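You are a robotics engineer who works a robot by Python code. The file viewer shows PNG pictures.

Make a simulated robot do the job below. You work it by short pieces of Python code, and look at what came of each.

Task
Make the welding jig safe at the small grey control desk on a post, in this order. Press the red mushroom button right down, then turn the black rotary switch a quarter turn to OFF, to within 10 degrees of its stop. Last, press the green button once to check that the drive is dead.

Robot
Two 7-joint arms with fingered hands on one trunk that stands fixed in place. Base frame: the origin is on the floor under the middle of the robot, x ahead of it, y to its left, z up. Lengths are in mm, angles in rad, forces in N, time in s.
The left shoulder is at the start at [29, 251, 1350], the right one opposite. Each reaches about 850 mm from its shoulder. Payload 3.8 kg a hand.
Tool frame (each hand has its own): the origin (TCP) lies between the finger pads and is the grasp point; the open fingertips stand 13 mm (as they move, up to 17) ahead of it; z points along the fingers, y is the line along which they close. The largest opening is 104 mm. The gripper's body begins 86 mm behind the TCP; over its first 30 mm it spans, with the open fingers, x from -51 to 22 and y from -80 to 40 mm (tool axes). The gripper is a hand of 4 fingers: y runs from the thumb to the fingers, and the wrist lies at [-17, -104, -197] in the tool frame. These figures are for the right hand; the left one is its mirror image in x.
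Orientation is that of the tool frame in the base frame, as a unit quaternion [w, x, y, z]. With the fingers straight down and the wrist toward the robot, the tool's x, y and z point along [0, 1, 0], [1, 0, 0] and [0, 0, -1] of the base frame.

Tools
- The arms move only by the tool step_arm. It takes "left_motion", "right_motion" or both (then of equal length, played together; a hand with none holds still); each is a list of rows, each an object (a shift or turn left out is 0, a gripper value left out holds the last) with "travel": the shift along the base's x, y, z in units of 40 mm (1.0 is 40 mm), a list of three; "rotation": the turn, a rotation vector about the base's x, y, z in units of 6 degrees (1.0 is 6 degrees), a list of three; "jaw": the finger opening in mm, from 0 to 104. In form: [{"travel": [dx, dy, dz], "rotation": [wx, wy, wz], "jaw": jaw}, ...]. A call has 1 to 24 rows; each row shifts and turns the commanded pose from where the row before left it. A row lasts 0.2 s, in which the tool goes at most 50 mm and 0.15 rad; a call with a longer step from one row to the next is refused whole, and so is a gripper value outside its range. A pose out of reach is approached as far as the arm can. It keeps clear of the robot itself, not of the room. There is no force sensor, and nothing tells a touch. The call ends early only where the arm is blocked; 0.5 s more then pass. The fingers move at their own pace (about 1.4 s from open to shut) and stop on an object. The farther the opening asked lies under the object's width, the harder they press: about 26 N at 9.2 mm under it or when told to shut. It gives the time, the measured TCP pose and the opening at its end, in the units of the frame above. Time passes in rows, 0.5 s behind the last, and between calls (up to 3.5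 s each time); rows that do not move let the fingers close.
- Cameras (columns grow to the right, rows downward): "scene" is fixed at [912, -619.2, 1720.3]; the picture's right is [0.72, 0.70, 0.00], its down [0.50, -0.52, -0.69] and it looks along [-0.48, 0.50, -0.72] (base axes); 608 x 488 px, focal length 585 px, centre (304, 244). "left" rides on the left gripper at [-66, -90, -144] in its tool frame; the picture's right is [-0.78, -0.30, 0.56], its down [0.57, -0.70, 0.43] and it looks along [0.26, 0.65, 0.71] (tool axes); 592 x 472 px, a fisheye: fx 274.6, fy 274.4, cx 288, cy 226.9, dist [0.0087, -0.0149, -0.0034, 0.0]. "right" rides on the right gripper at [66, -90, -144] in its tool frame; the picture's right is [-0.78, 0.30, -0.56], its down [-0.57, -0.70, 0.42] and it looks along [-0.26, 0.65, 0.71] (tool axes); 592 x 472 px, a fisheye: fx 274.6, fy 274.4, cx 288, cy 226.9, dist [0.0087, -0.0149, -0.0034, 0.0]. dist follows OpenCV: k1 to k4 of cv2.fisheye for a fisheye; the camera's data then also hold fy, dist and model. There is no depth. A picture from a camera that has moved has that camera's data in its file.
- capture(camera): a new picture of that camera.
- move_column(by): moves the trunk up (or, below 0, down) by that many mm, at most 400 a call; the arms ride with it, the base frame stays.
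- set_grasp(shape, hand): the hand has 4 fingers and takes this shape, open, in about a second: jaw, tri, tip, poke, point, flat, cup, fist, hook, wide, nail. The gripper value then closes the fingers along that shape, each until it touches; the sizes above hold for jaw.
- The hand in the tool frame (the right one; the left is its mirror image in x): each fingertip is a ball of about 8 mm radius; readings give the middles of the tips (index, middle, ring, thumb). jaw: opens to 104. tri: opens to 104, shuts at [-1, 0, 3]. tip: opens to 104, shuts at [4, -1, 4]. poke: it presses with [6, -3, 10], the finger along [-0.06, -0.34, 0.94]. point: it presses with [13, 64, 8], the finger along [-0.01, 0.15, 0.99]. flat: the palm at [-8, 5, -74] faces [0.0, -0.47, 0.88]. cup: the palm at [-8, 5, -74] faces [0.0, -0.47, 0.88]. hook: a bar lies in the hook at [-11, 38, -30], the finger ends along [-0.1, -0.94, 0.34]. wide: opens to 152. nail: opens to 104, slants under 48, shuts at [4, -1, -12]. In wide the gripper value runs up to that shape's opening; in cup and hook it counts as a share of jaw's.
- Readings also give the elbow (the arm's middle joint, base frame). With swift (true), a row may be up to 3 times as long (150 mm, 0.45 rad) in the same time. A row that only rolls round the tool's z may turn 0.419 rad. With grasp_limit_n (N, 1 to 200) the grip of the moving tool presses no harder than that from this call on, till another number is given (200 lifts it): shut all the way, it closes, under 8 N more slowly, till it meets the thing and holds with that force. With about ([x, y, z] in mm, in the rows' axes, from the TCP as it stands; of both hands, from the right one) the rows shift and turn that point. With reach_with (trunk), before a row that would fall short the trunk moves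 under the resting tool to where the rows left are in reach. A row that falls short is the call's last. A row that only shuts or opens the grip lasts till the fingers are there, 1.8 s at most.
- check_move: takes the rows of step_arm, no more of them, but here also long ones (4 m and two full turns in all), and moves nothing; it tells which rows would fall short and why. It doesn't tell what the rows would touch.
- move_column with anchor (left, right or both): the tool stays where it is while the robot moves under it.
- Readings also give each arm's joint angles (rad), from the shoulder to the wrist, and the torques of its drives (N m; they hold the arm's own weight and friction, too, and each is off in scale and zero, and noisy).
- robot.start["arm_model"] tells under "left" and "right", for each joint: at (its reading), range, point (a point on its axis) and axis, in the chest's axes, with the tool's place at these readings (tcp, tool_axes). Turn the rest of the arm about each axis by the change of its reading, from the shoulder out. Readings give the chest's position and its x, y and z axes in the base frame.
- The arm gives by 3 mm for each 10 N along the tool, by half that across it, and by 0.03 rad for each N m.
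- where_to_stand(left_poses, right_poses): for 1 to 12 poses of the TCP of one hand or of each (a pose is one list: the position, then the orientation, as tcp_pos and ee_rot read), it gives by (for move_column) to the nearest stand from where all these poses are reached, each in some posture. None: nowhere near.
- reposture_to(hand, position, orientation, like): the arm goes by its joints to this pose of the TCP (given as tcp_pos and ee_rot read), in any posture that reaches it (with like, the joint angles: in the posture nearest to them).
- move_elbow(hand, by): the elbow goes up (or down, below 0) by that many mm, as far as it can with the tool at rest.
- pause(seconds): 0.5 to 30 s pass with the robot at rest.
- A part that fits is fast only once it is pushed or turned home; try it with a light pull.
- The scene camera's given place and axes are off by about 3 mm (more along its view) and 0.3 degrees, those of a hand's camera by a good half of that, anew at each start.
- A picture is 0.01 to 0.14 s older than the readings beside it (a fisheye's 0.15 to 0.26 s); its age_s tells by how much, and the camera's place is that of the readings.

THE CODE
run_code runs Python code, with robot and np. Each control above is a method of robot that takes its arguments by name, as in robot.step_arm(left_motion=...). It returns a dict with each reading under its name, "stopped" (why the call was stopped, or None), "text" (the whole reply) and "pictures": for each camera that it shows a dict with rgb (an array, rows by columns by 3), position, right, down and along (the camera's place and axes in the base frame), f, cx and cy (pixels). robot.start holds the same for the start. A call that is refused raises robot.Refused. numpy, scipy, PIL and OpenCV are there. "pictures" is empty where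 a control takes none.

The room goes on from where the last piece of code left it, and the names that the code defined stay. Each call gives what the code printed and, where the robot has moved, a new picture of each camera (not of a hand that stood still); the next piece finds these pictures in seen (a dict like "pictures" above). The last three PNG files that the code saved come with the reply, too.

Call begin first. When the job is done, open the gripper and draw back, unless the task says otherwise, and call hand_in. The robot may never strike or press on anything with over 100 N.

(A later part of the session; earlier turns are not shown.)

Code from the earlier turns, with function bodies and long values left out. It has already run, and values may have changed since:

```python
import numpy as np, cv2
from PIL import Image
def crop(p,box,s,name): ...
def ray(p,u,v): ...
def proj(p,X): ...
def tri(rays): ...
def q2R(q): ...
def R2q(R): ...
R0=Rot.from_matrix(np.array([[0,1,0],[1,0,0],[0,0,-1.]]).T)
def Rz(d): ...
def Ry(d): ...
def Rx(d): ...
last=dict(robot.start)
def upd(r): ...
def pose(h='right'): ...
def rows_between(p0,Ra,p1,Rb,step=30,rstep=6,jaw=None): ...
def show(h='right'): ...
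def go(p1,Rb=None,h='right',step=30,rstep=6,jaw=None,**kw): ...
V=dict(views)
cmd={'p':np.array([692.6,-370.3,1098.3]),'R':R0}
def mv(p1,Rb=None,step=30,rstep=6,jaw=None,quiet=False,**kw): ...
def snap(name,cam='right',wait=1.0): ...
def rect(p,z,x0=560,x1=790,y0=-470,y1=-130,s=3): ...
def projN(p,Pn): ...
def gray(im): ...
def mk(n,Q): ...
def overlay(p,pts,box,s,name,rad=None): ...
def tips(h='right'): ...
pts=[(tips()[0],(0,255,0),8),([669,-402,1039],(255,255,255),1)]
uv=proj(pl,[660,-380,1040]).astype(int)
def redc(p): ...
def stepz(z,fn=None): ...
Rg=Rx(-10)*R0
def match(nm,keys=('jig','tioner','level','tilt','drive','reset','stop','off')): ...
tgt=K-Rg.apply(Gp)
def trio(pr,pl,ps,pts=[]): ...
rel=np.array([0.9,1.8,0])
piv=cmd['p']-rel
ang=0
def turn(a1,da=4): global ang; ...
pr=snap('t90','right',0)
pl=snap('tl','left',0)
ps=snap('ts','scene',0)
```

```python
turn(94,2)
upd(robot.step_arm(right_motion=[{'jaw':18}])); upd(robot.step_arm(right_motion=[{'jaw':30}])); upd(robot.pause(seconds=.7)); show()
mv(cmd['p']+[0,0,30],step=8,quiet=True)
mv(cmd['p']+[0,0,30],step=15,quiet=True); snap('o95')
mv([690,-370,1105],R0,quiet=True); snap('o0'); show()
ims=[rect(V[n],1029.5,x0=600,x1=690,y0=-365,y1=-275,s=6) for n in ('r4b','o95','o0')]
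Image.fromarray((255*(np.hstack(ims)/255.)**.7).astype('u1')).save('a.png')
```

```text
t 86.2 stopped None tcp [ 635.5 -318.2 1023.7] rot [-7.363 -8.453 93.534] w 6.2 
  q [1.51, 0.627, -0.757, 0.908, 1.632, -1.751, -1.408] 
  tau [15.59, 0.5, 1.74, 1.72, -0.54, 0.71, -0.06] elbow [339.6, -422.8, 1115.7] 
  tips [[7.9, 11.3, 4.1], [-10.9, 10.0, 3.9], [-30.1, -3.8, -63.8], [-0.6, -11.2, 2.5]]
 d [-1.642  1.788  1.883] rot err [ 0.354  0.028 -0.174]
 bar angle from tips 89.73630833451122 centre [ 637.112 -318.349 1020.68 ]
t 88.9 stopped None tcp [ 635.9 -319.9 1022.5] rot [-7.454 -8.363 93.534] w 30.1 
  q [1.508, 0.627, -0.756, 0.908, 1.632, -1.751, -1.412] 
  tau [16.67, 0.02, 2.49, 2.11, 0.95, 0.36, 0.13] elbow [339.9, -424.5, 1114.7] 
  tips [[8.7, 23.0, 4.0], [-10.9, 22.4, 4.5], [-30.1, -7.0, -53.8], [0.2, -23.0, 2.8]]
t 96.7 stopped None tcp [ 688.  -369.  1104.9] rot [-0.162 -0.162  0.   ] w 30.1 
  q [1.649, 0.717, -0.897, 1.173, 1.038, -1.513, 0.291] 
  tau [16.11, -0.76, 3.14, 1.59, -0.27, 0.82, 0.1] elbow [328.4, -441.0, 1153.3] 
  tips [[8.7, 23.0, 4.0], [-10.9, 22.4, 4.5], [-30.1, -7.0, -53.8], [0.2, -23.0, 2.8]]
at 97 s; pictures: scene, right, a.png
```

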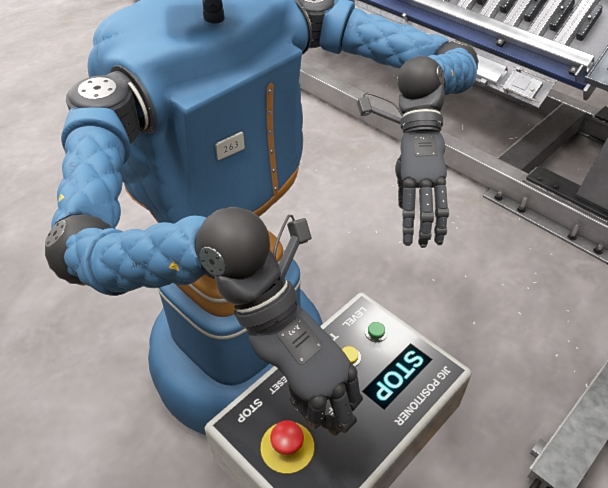

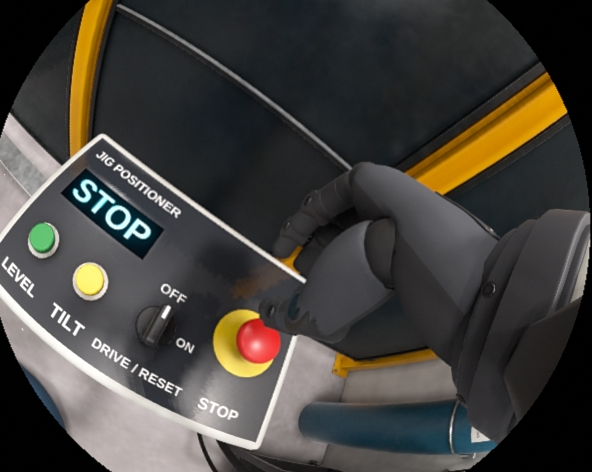

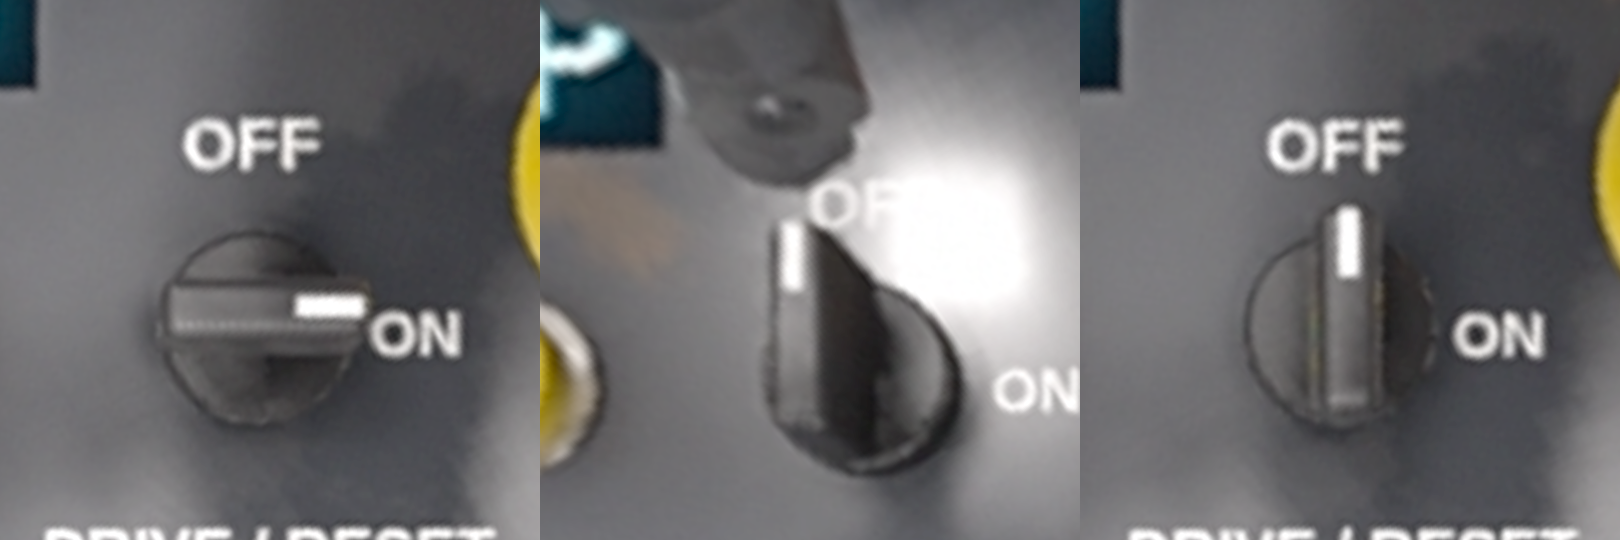

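```python
pL,RL=pose('left'); upd(robot.step_arm(left_motion=rows_between(pL,RL,pL+[10,55,-20],RL)))
upd(robot.set_grasp(shape='point',hand='right')); upd(robot.pause(seconds=1))
upd(robot.set_grasp(shape='poke',hand='right')); upd(robot.pause(seconds=1.5)); show()
Gn=np.array([637.0,-189.7,1012])
tp=np.array(last['right_fingertips'][0]); tg=Gn-R0.apply(tp); print(tg)
assert abs(tp[1])<4
mv([tg[0]+2,tg[1]-2,1090],quiet=True)
mv([tg[0]+2,tg[1]-2,1040],step=12,quiet=True)
pr=snap('gr'); pl=snap('gl','left',0); ps=snap('gs','scene',0); show(); print(tips()[0],pose()[0]-cmd['p'])
uv=proj(pl,Gn).astype(int); boxG=(uv[0]-40,uv[1]-50,uv[0]+40,uv[1]+30)
pts=[(tips()[0],(0,255,255),8),(Gn,(255,0,0),1)]
overlay(pr,pts,(200,210,340,350),6,'a.png'); overlay(pl,pts,boxG,10,'b.png')
```

```text
t 103.2 stopped None tcp [ 689.7 -368.5 1106. ] rot [-0.162 -0.162  0.   ] w 0.0 
  q [1.649, 0.717, -0.899, 1.171, 1.037, -1.513, 0.291] 
  tau [16.21, -0.88, 3.1, 1.57, -0.27, 0.81, 0.11] elbow [328.4, -441.0, 1153.3] 
  tips [[5.5, -10.1, -0.7], [-10.7, -3.5, -44.9], [-29.6, -6.9, -54.3], [17.3, -1.9, -34.5]]
[ 647.1 -195.2 1011.3]
Traceback (most recent call last):
  File "code27", line 7, in <module>
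    assert abs(tp[1])<4
           ^^^^^^^^^^^^
AssertionError
at 103 s; pictures: scene, right, left
```

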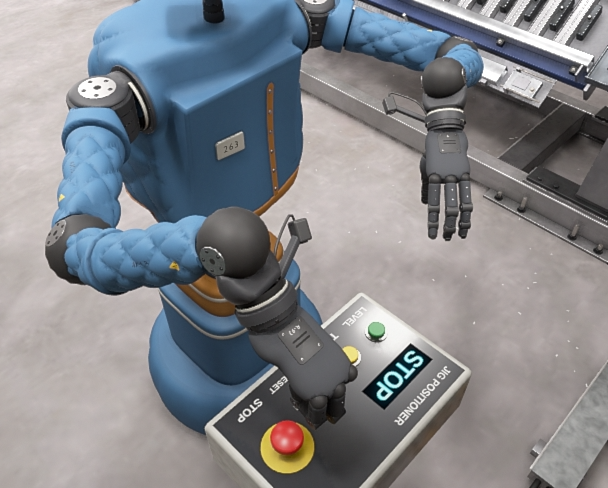

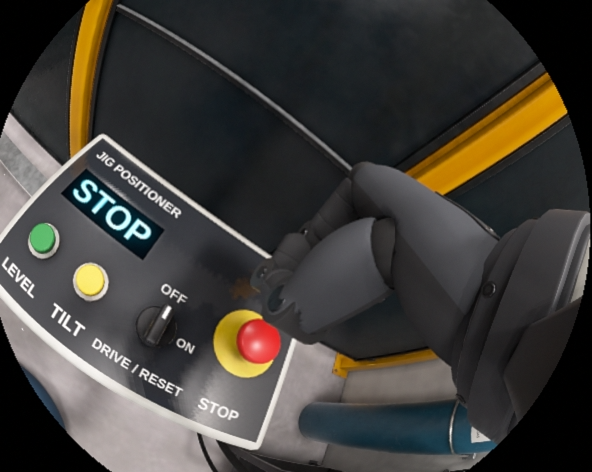

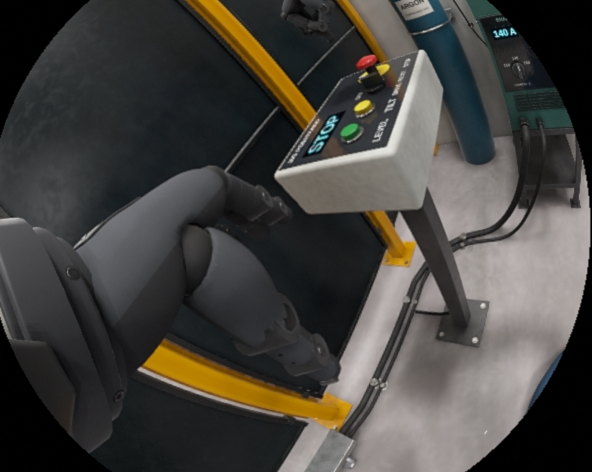

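```python
upd(robot.step_arm(right_motion=[{'jaw':104}],grasp_limit_n=200))
for i in range(3):
    upd(robot.set_grasp(shape='point',hand='right')); upd(robot.pause(seconds=1)); print(last['right_fingertips'])
    upd(robot.set_grasp(shape='poke',hand='right')); upd(robot.pause(seconds=2)); print(last['right_fingertips'])
    if abs(last['right_fingertips'][0][1])<4: break
```

```text
[[12.4, 62.8, 0.2], [-10.8, -6.4, -56.2], [-30.0, -10.1, -61.1], [19.5, 30.6, -25.8]]
[[7.4, 0.6, 2.5], [-10.9, -2.8, -45.3], [-29.6, -7.1, -53.2], [6.3, -2.5, -39.7]]
at 110 s; pictures: scene
```

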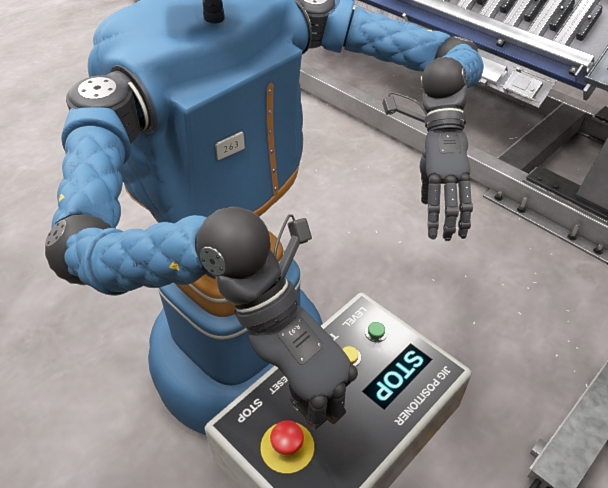

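```python
tp=np.array([7.0,0.2,2.6]); tg=Gn-R0.apply(tp); print(tg)
mv([tg[0]+2,tg[1]-2,1090],quiet=True)
mv([tg[0]+2,tg[1]-2,1036],step=12,quiet=True)
pr=snap('gr'); pl=snap('gl','left',0); ps=snap('gs','scene',0); show(); print(tips()[0],pose()[0]-cmd['p'])
uv=proj(pl,Gn).astype(int); boxG=(uv[0]-40,uv[1]-50,uv[0]+40,uv[1]+30)
pts=[(tips()[0],(0,255,255),8),(Gn,(255,0,0),1)]
overlay(pr,pts,(200,210,340,350),6,'a.png'); overlay(pl,pts,boxG,10,'b.png')
```

```text
[ 636.8 -196.7 1014.6]
t 114.7 stopped None tcp [ 637.9 -195.9 1037.7] rot [-0.162 -0.162  0.   ] w 0.1 
  q [1.511, 0.606, -1.012, 1.628, 0.908, -1.6, 0.817] 
  tau [15.8, -1.1, 3.78, 0.92, -0.76, 0.61, 0.12] elbow [345.4, -413.3, 1112.3] 
  tips [[7.4, 0.6, 2.5], [-10.9, -2.8, -45.3], [-29.6, -7.1, -53.2], [6.3, -2.5, -39.7]]
[ 638.507 -188.507 1035.181] [-0.9  2.8  1.7]
at 115 s; pictures: scene, right, a.png, b.png
```

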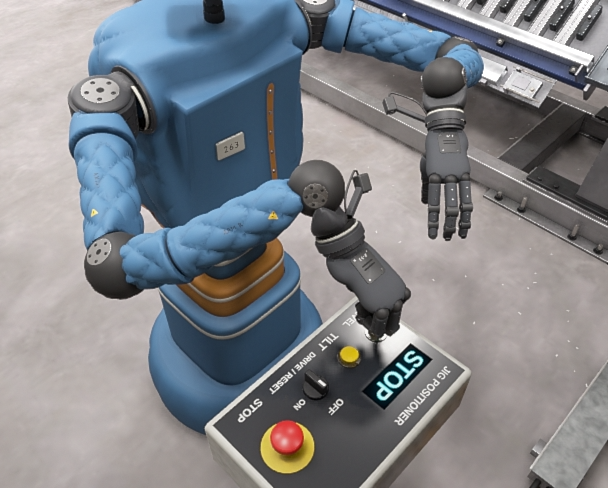

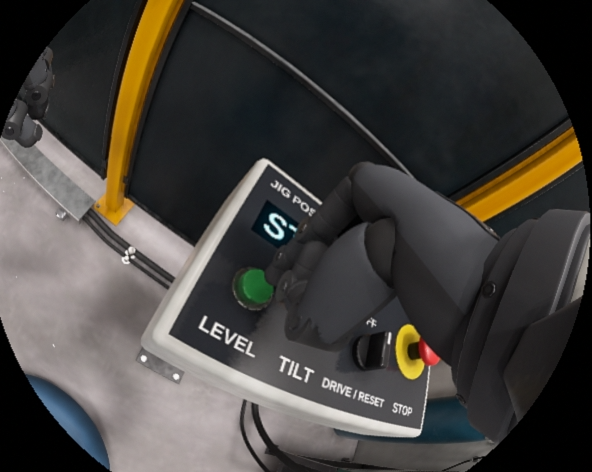

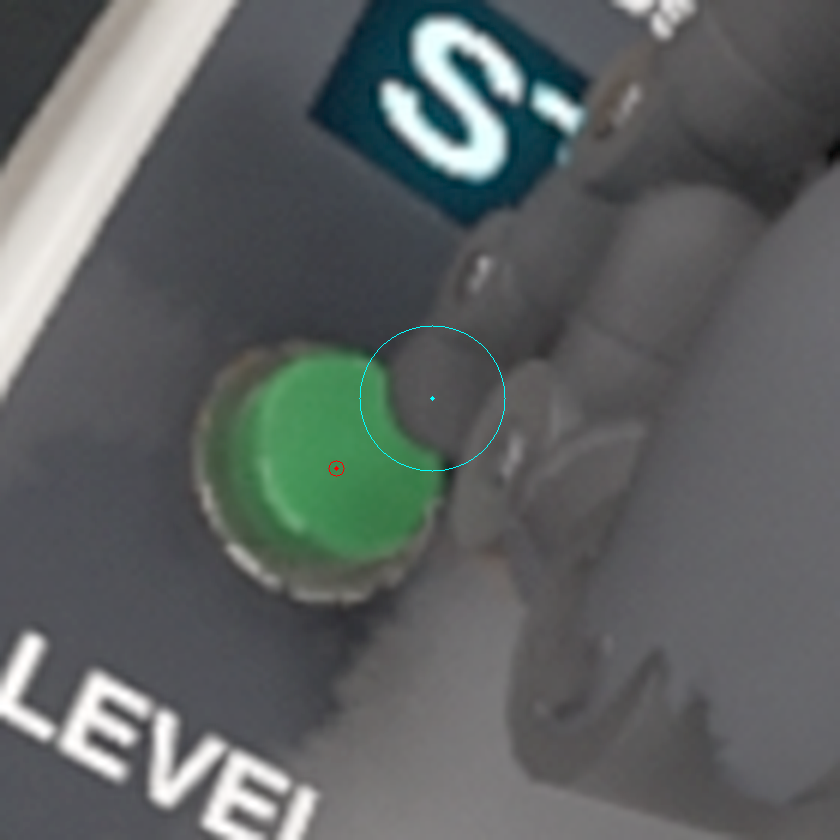

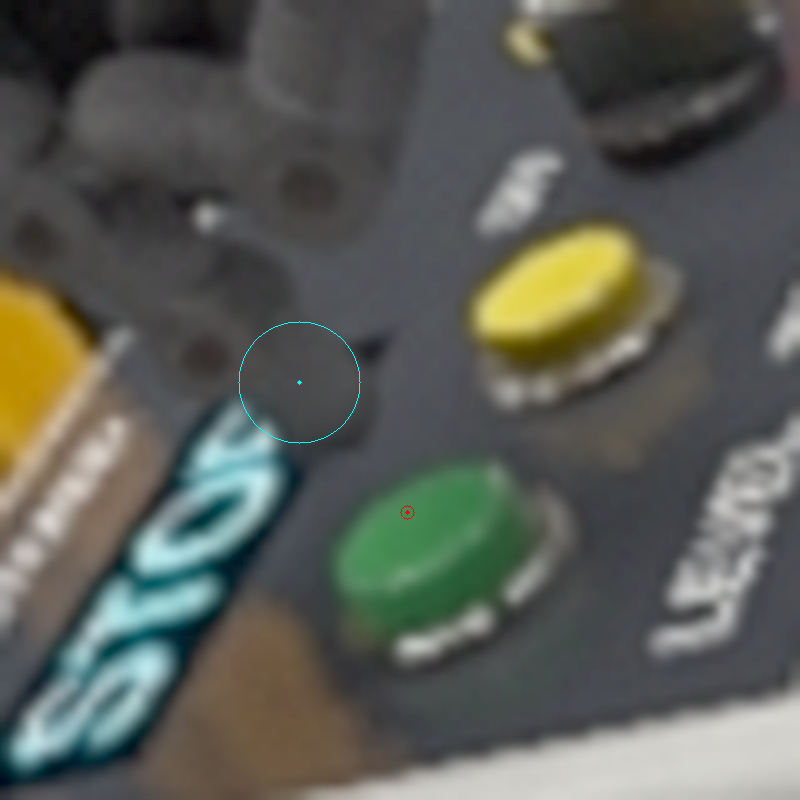

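```python
xy=cmd['p'][:2]+[-1.0,-0.8]
def rep():
    p,R=pose(); print('cmd z',cmd['p'][2],'d',p-cmd['p'],'tip',tips()[0].round(1),'tau',last['right_joint torques'][:4]); return p[2]-cmd['p'][2]
mv([*xy,1024],step=6,quiet=True); rep()
z=1010
mv([*xy,z],step=4,quiet=True); lag=rep()
while lag<8.5 and z>1002:
    z-=3; mv([*xy,z],step=4,quiet=True); lag=rep()
pl2=snap('gl2','left',0); pr2=snap('gr2','right',0)
mv([*xy,1036],step=9,quiet=True); rep()
pl3=snap('gl3','left',0.7)
a=Image.fromarray(np.hstack([q['rgb'][boxG[1]:boxG[3],boxG[0]:boxG[2]] for q in (pl,pl2,pl3)])); a=a.resize((a.width*7,a.height*7),Image.LANCZOS)
Image.fromarray((255*(np.array(a)/255.)**.7).astype('u1')).save('a.png')
overlay(pr2,[],(200,170,370,350),5,'b.png')
```

```text
cmd z 1024.0 d [-0.8  1.8  1.8] tip [ 637.6 -190.3 1023.3] tau [15.17, -0.86, 3.74, 1.15]
cmd z 1010.0 d [-0.4  3.1 10.2] tip [ 638.1 -189.  1017.7] tau [8.15, -0.01, 0.51, 0.1]
cmd z 1036.0 d [-1.5 -0.1  0.5] tip [ 636.9 -192.2 1034. ] tau [15.58, -0.52, 3.78, 0.77]
at 118 s; pictures: scene, right, a.png, b.png
```

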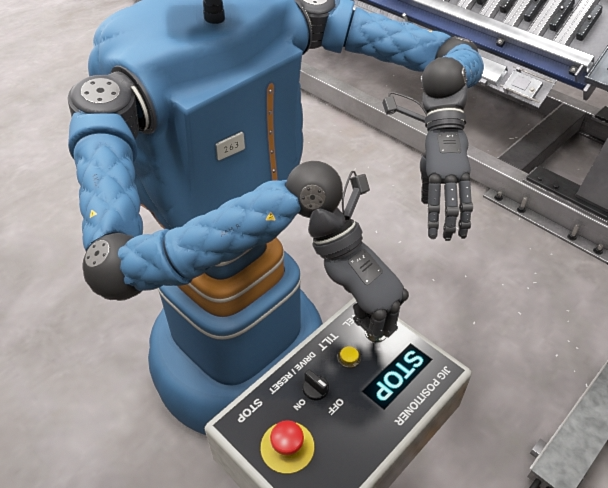

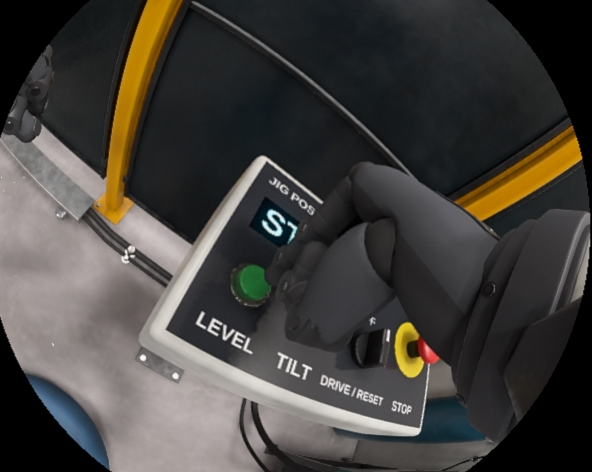

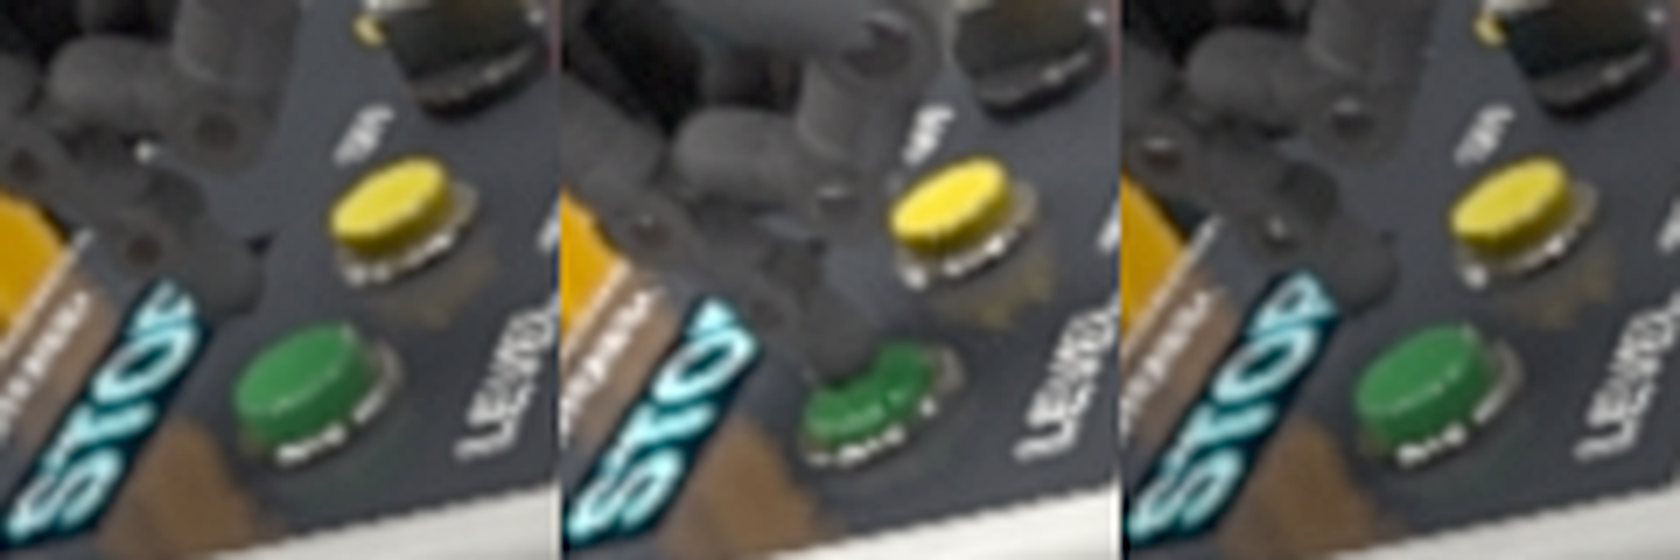

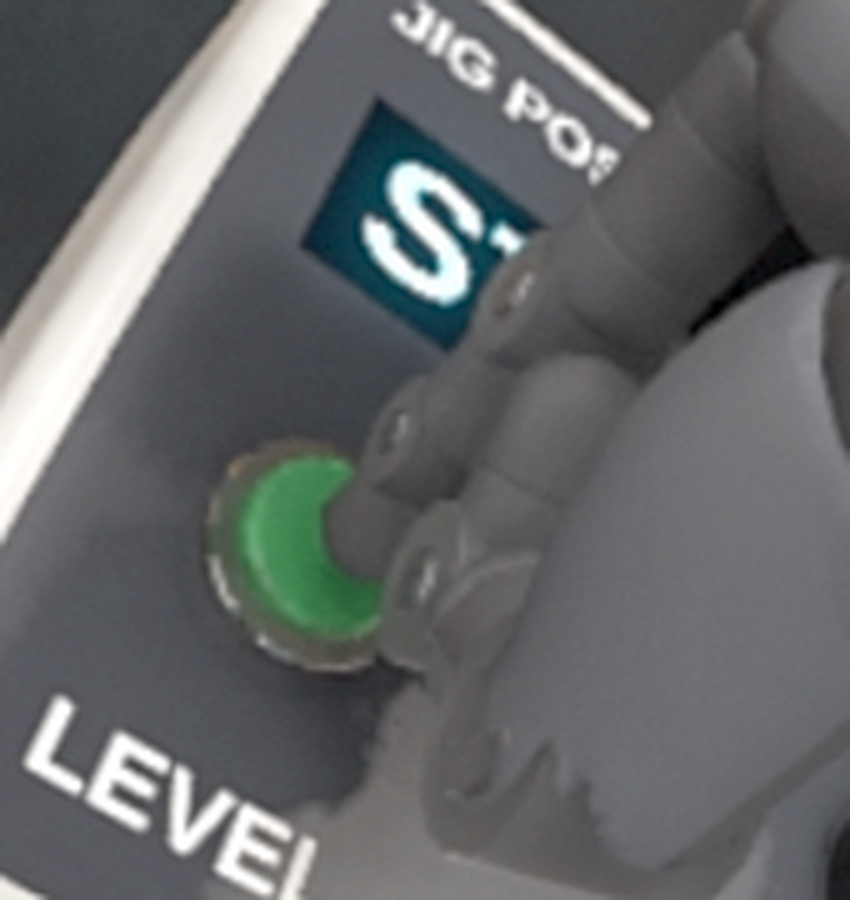

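```python
mv([*xy,1120],step=25,quiet=True)
mv([680,-380,1130],quiet=True); snap('fin')
mv([470,-420,1170],quiet=True)
upd(robot.set_grasp(shape='jaw',hand='right')); upd(robot.step_arm(right_motion=[{'jaw':104}]))
pL,RL=pose('left'); upd(robot.step_arm(left_motion=rows_between(pL,RL,[490,50,1120],Rz(-20)*Ry(-10)*R0)))
ps=snap('sfin','scene',3); pl=snap('lfin','left',0); show(); show('left'); print(redc(pl))
Image.fromarray(rect(V['fin'],1000,s=3)).save('a.png')
Image.fromarray(np.hstack([V['s0']['rgb'],ps['rgb']])).save('b.png')
```

```text
t 130.6 stopped None tcp [ 468.6 -418.7 1170.3] rot [ 0.    -0.162 -0.081] w 95.7 
  q [1.59, 1.271, -0.677, 1.902, 1.421, -1.784, 0.518] 
  tau [8.76, -0.48, 2.96, -0.46, -0.51, 0.79, 0.11] elbow [186.1, -552.9, 1160.4] 
  tips [[11.9, 56.8, 2.9], [-11.8, 60.2, 4.4], [-34.7, 60.1, 0.6], [-0.2, -60.3, 1.0]]
t 130.6 stopped None tcp [ 490.4   51.1 1118.4] rot [ -1.386  -9.865 -20.464] w 103.7 
  q [1.705, 0.499, -1.061, 2.114, 1.059, -1.696, 1.086] 
  tau [15.15, -0.11, 4.11, -0.83, -1.0, 0.45, 0.06] elbow [364.4, 381.2, 1164.3] 
  tips [[-11.2, 58.7, 3.4], [10.9, 60.3, 3.2], [35.4, 59.8, 0.5], [-0.3, -59.3, 0.7]]
(array([ 667.9, -400.3, 1027.8]), 224)
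at 131 s; pictures: scene, right, left, a.png, b.png
```

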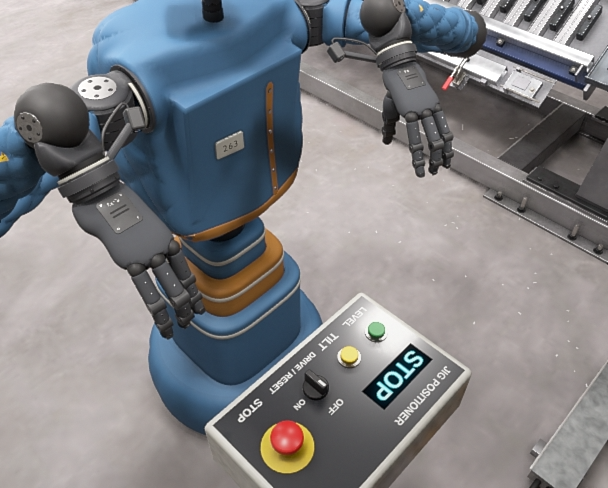

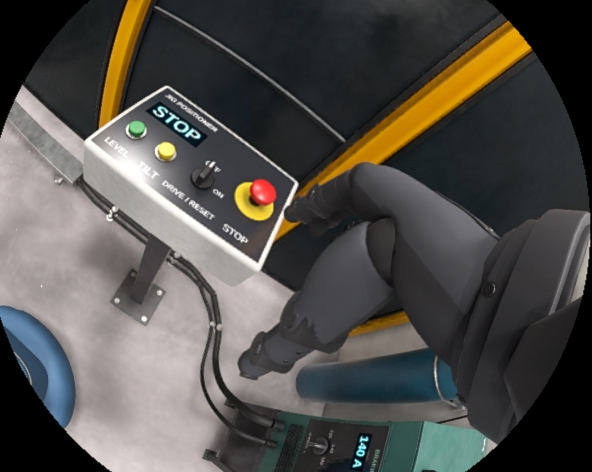

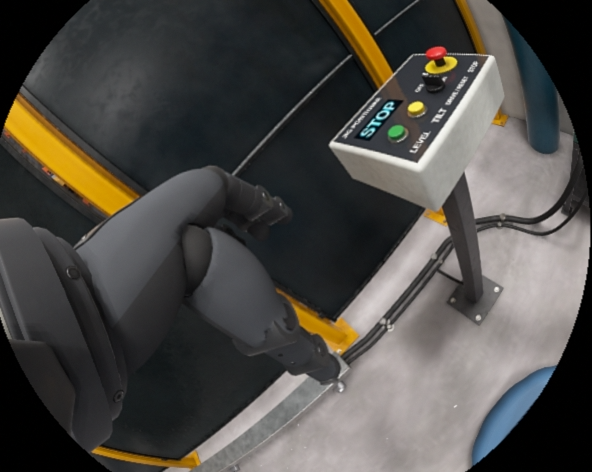

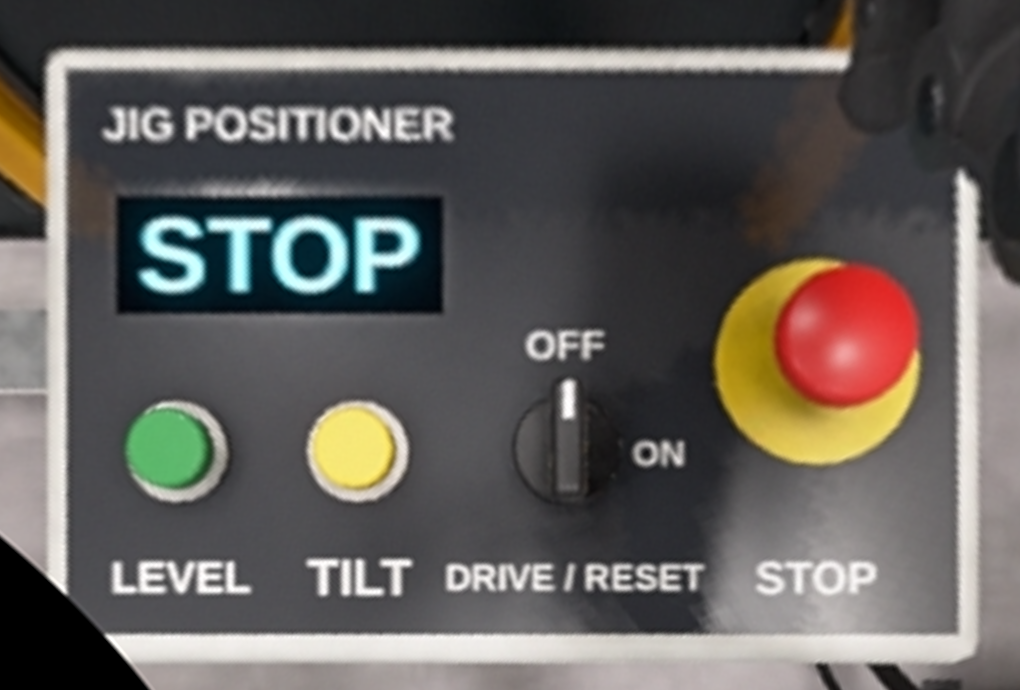

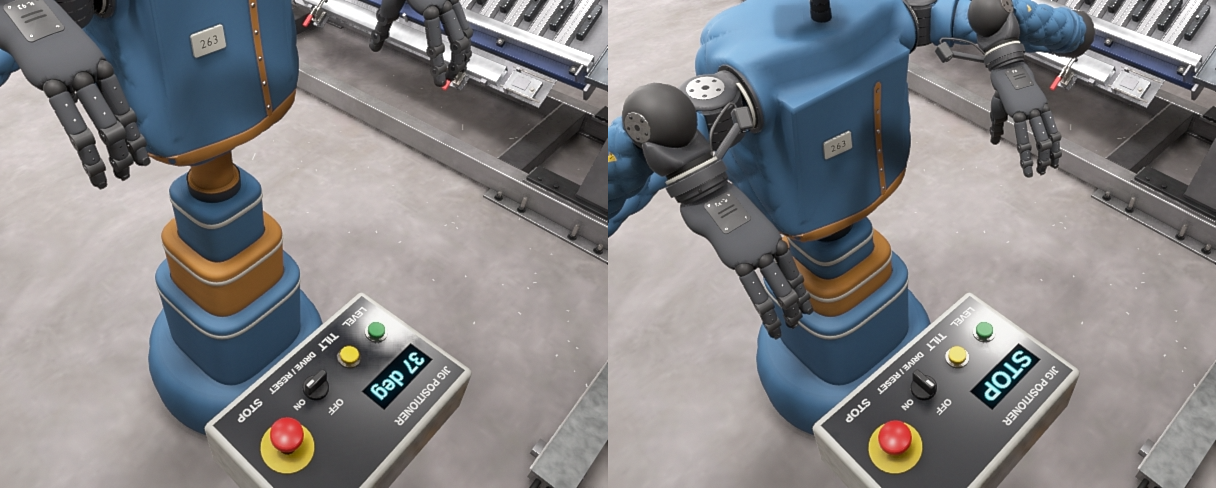

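Request:
hand_in()

```text
Handed in.
```

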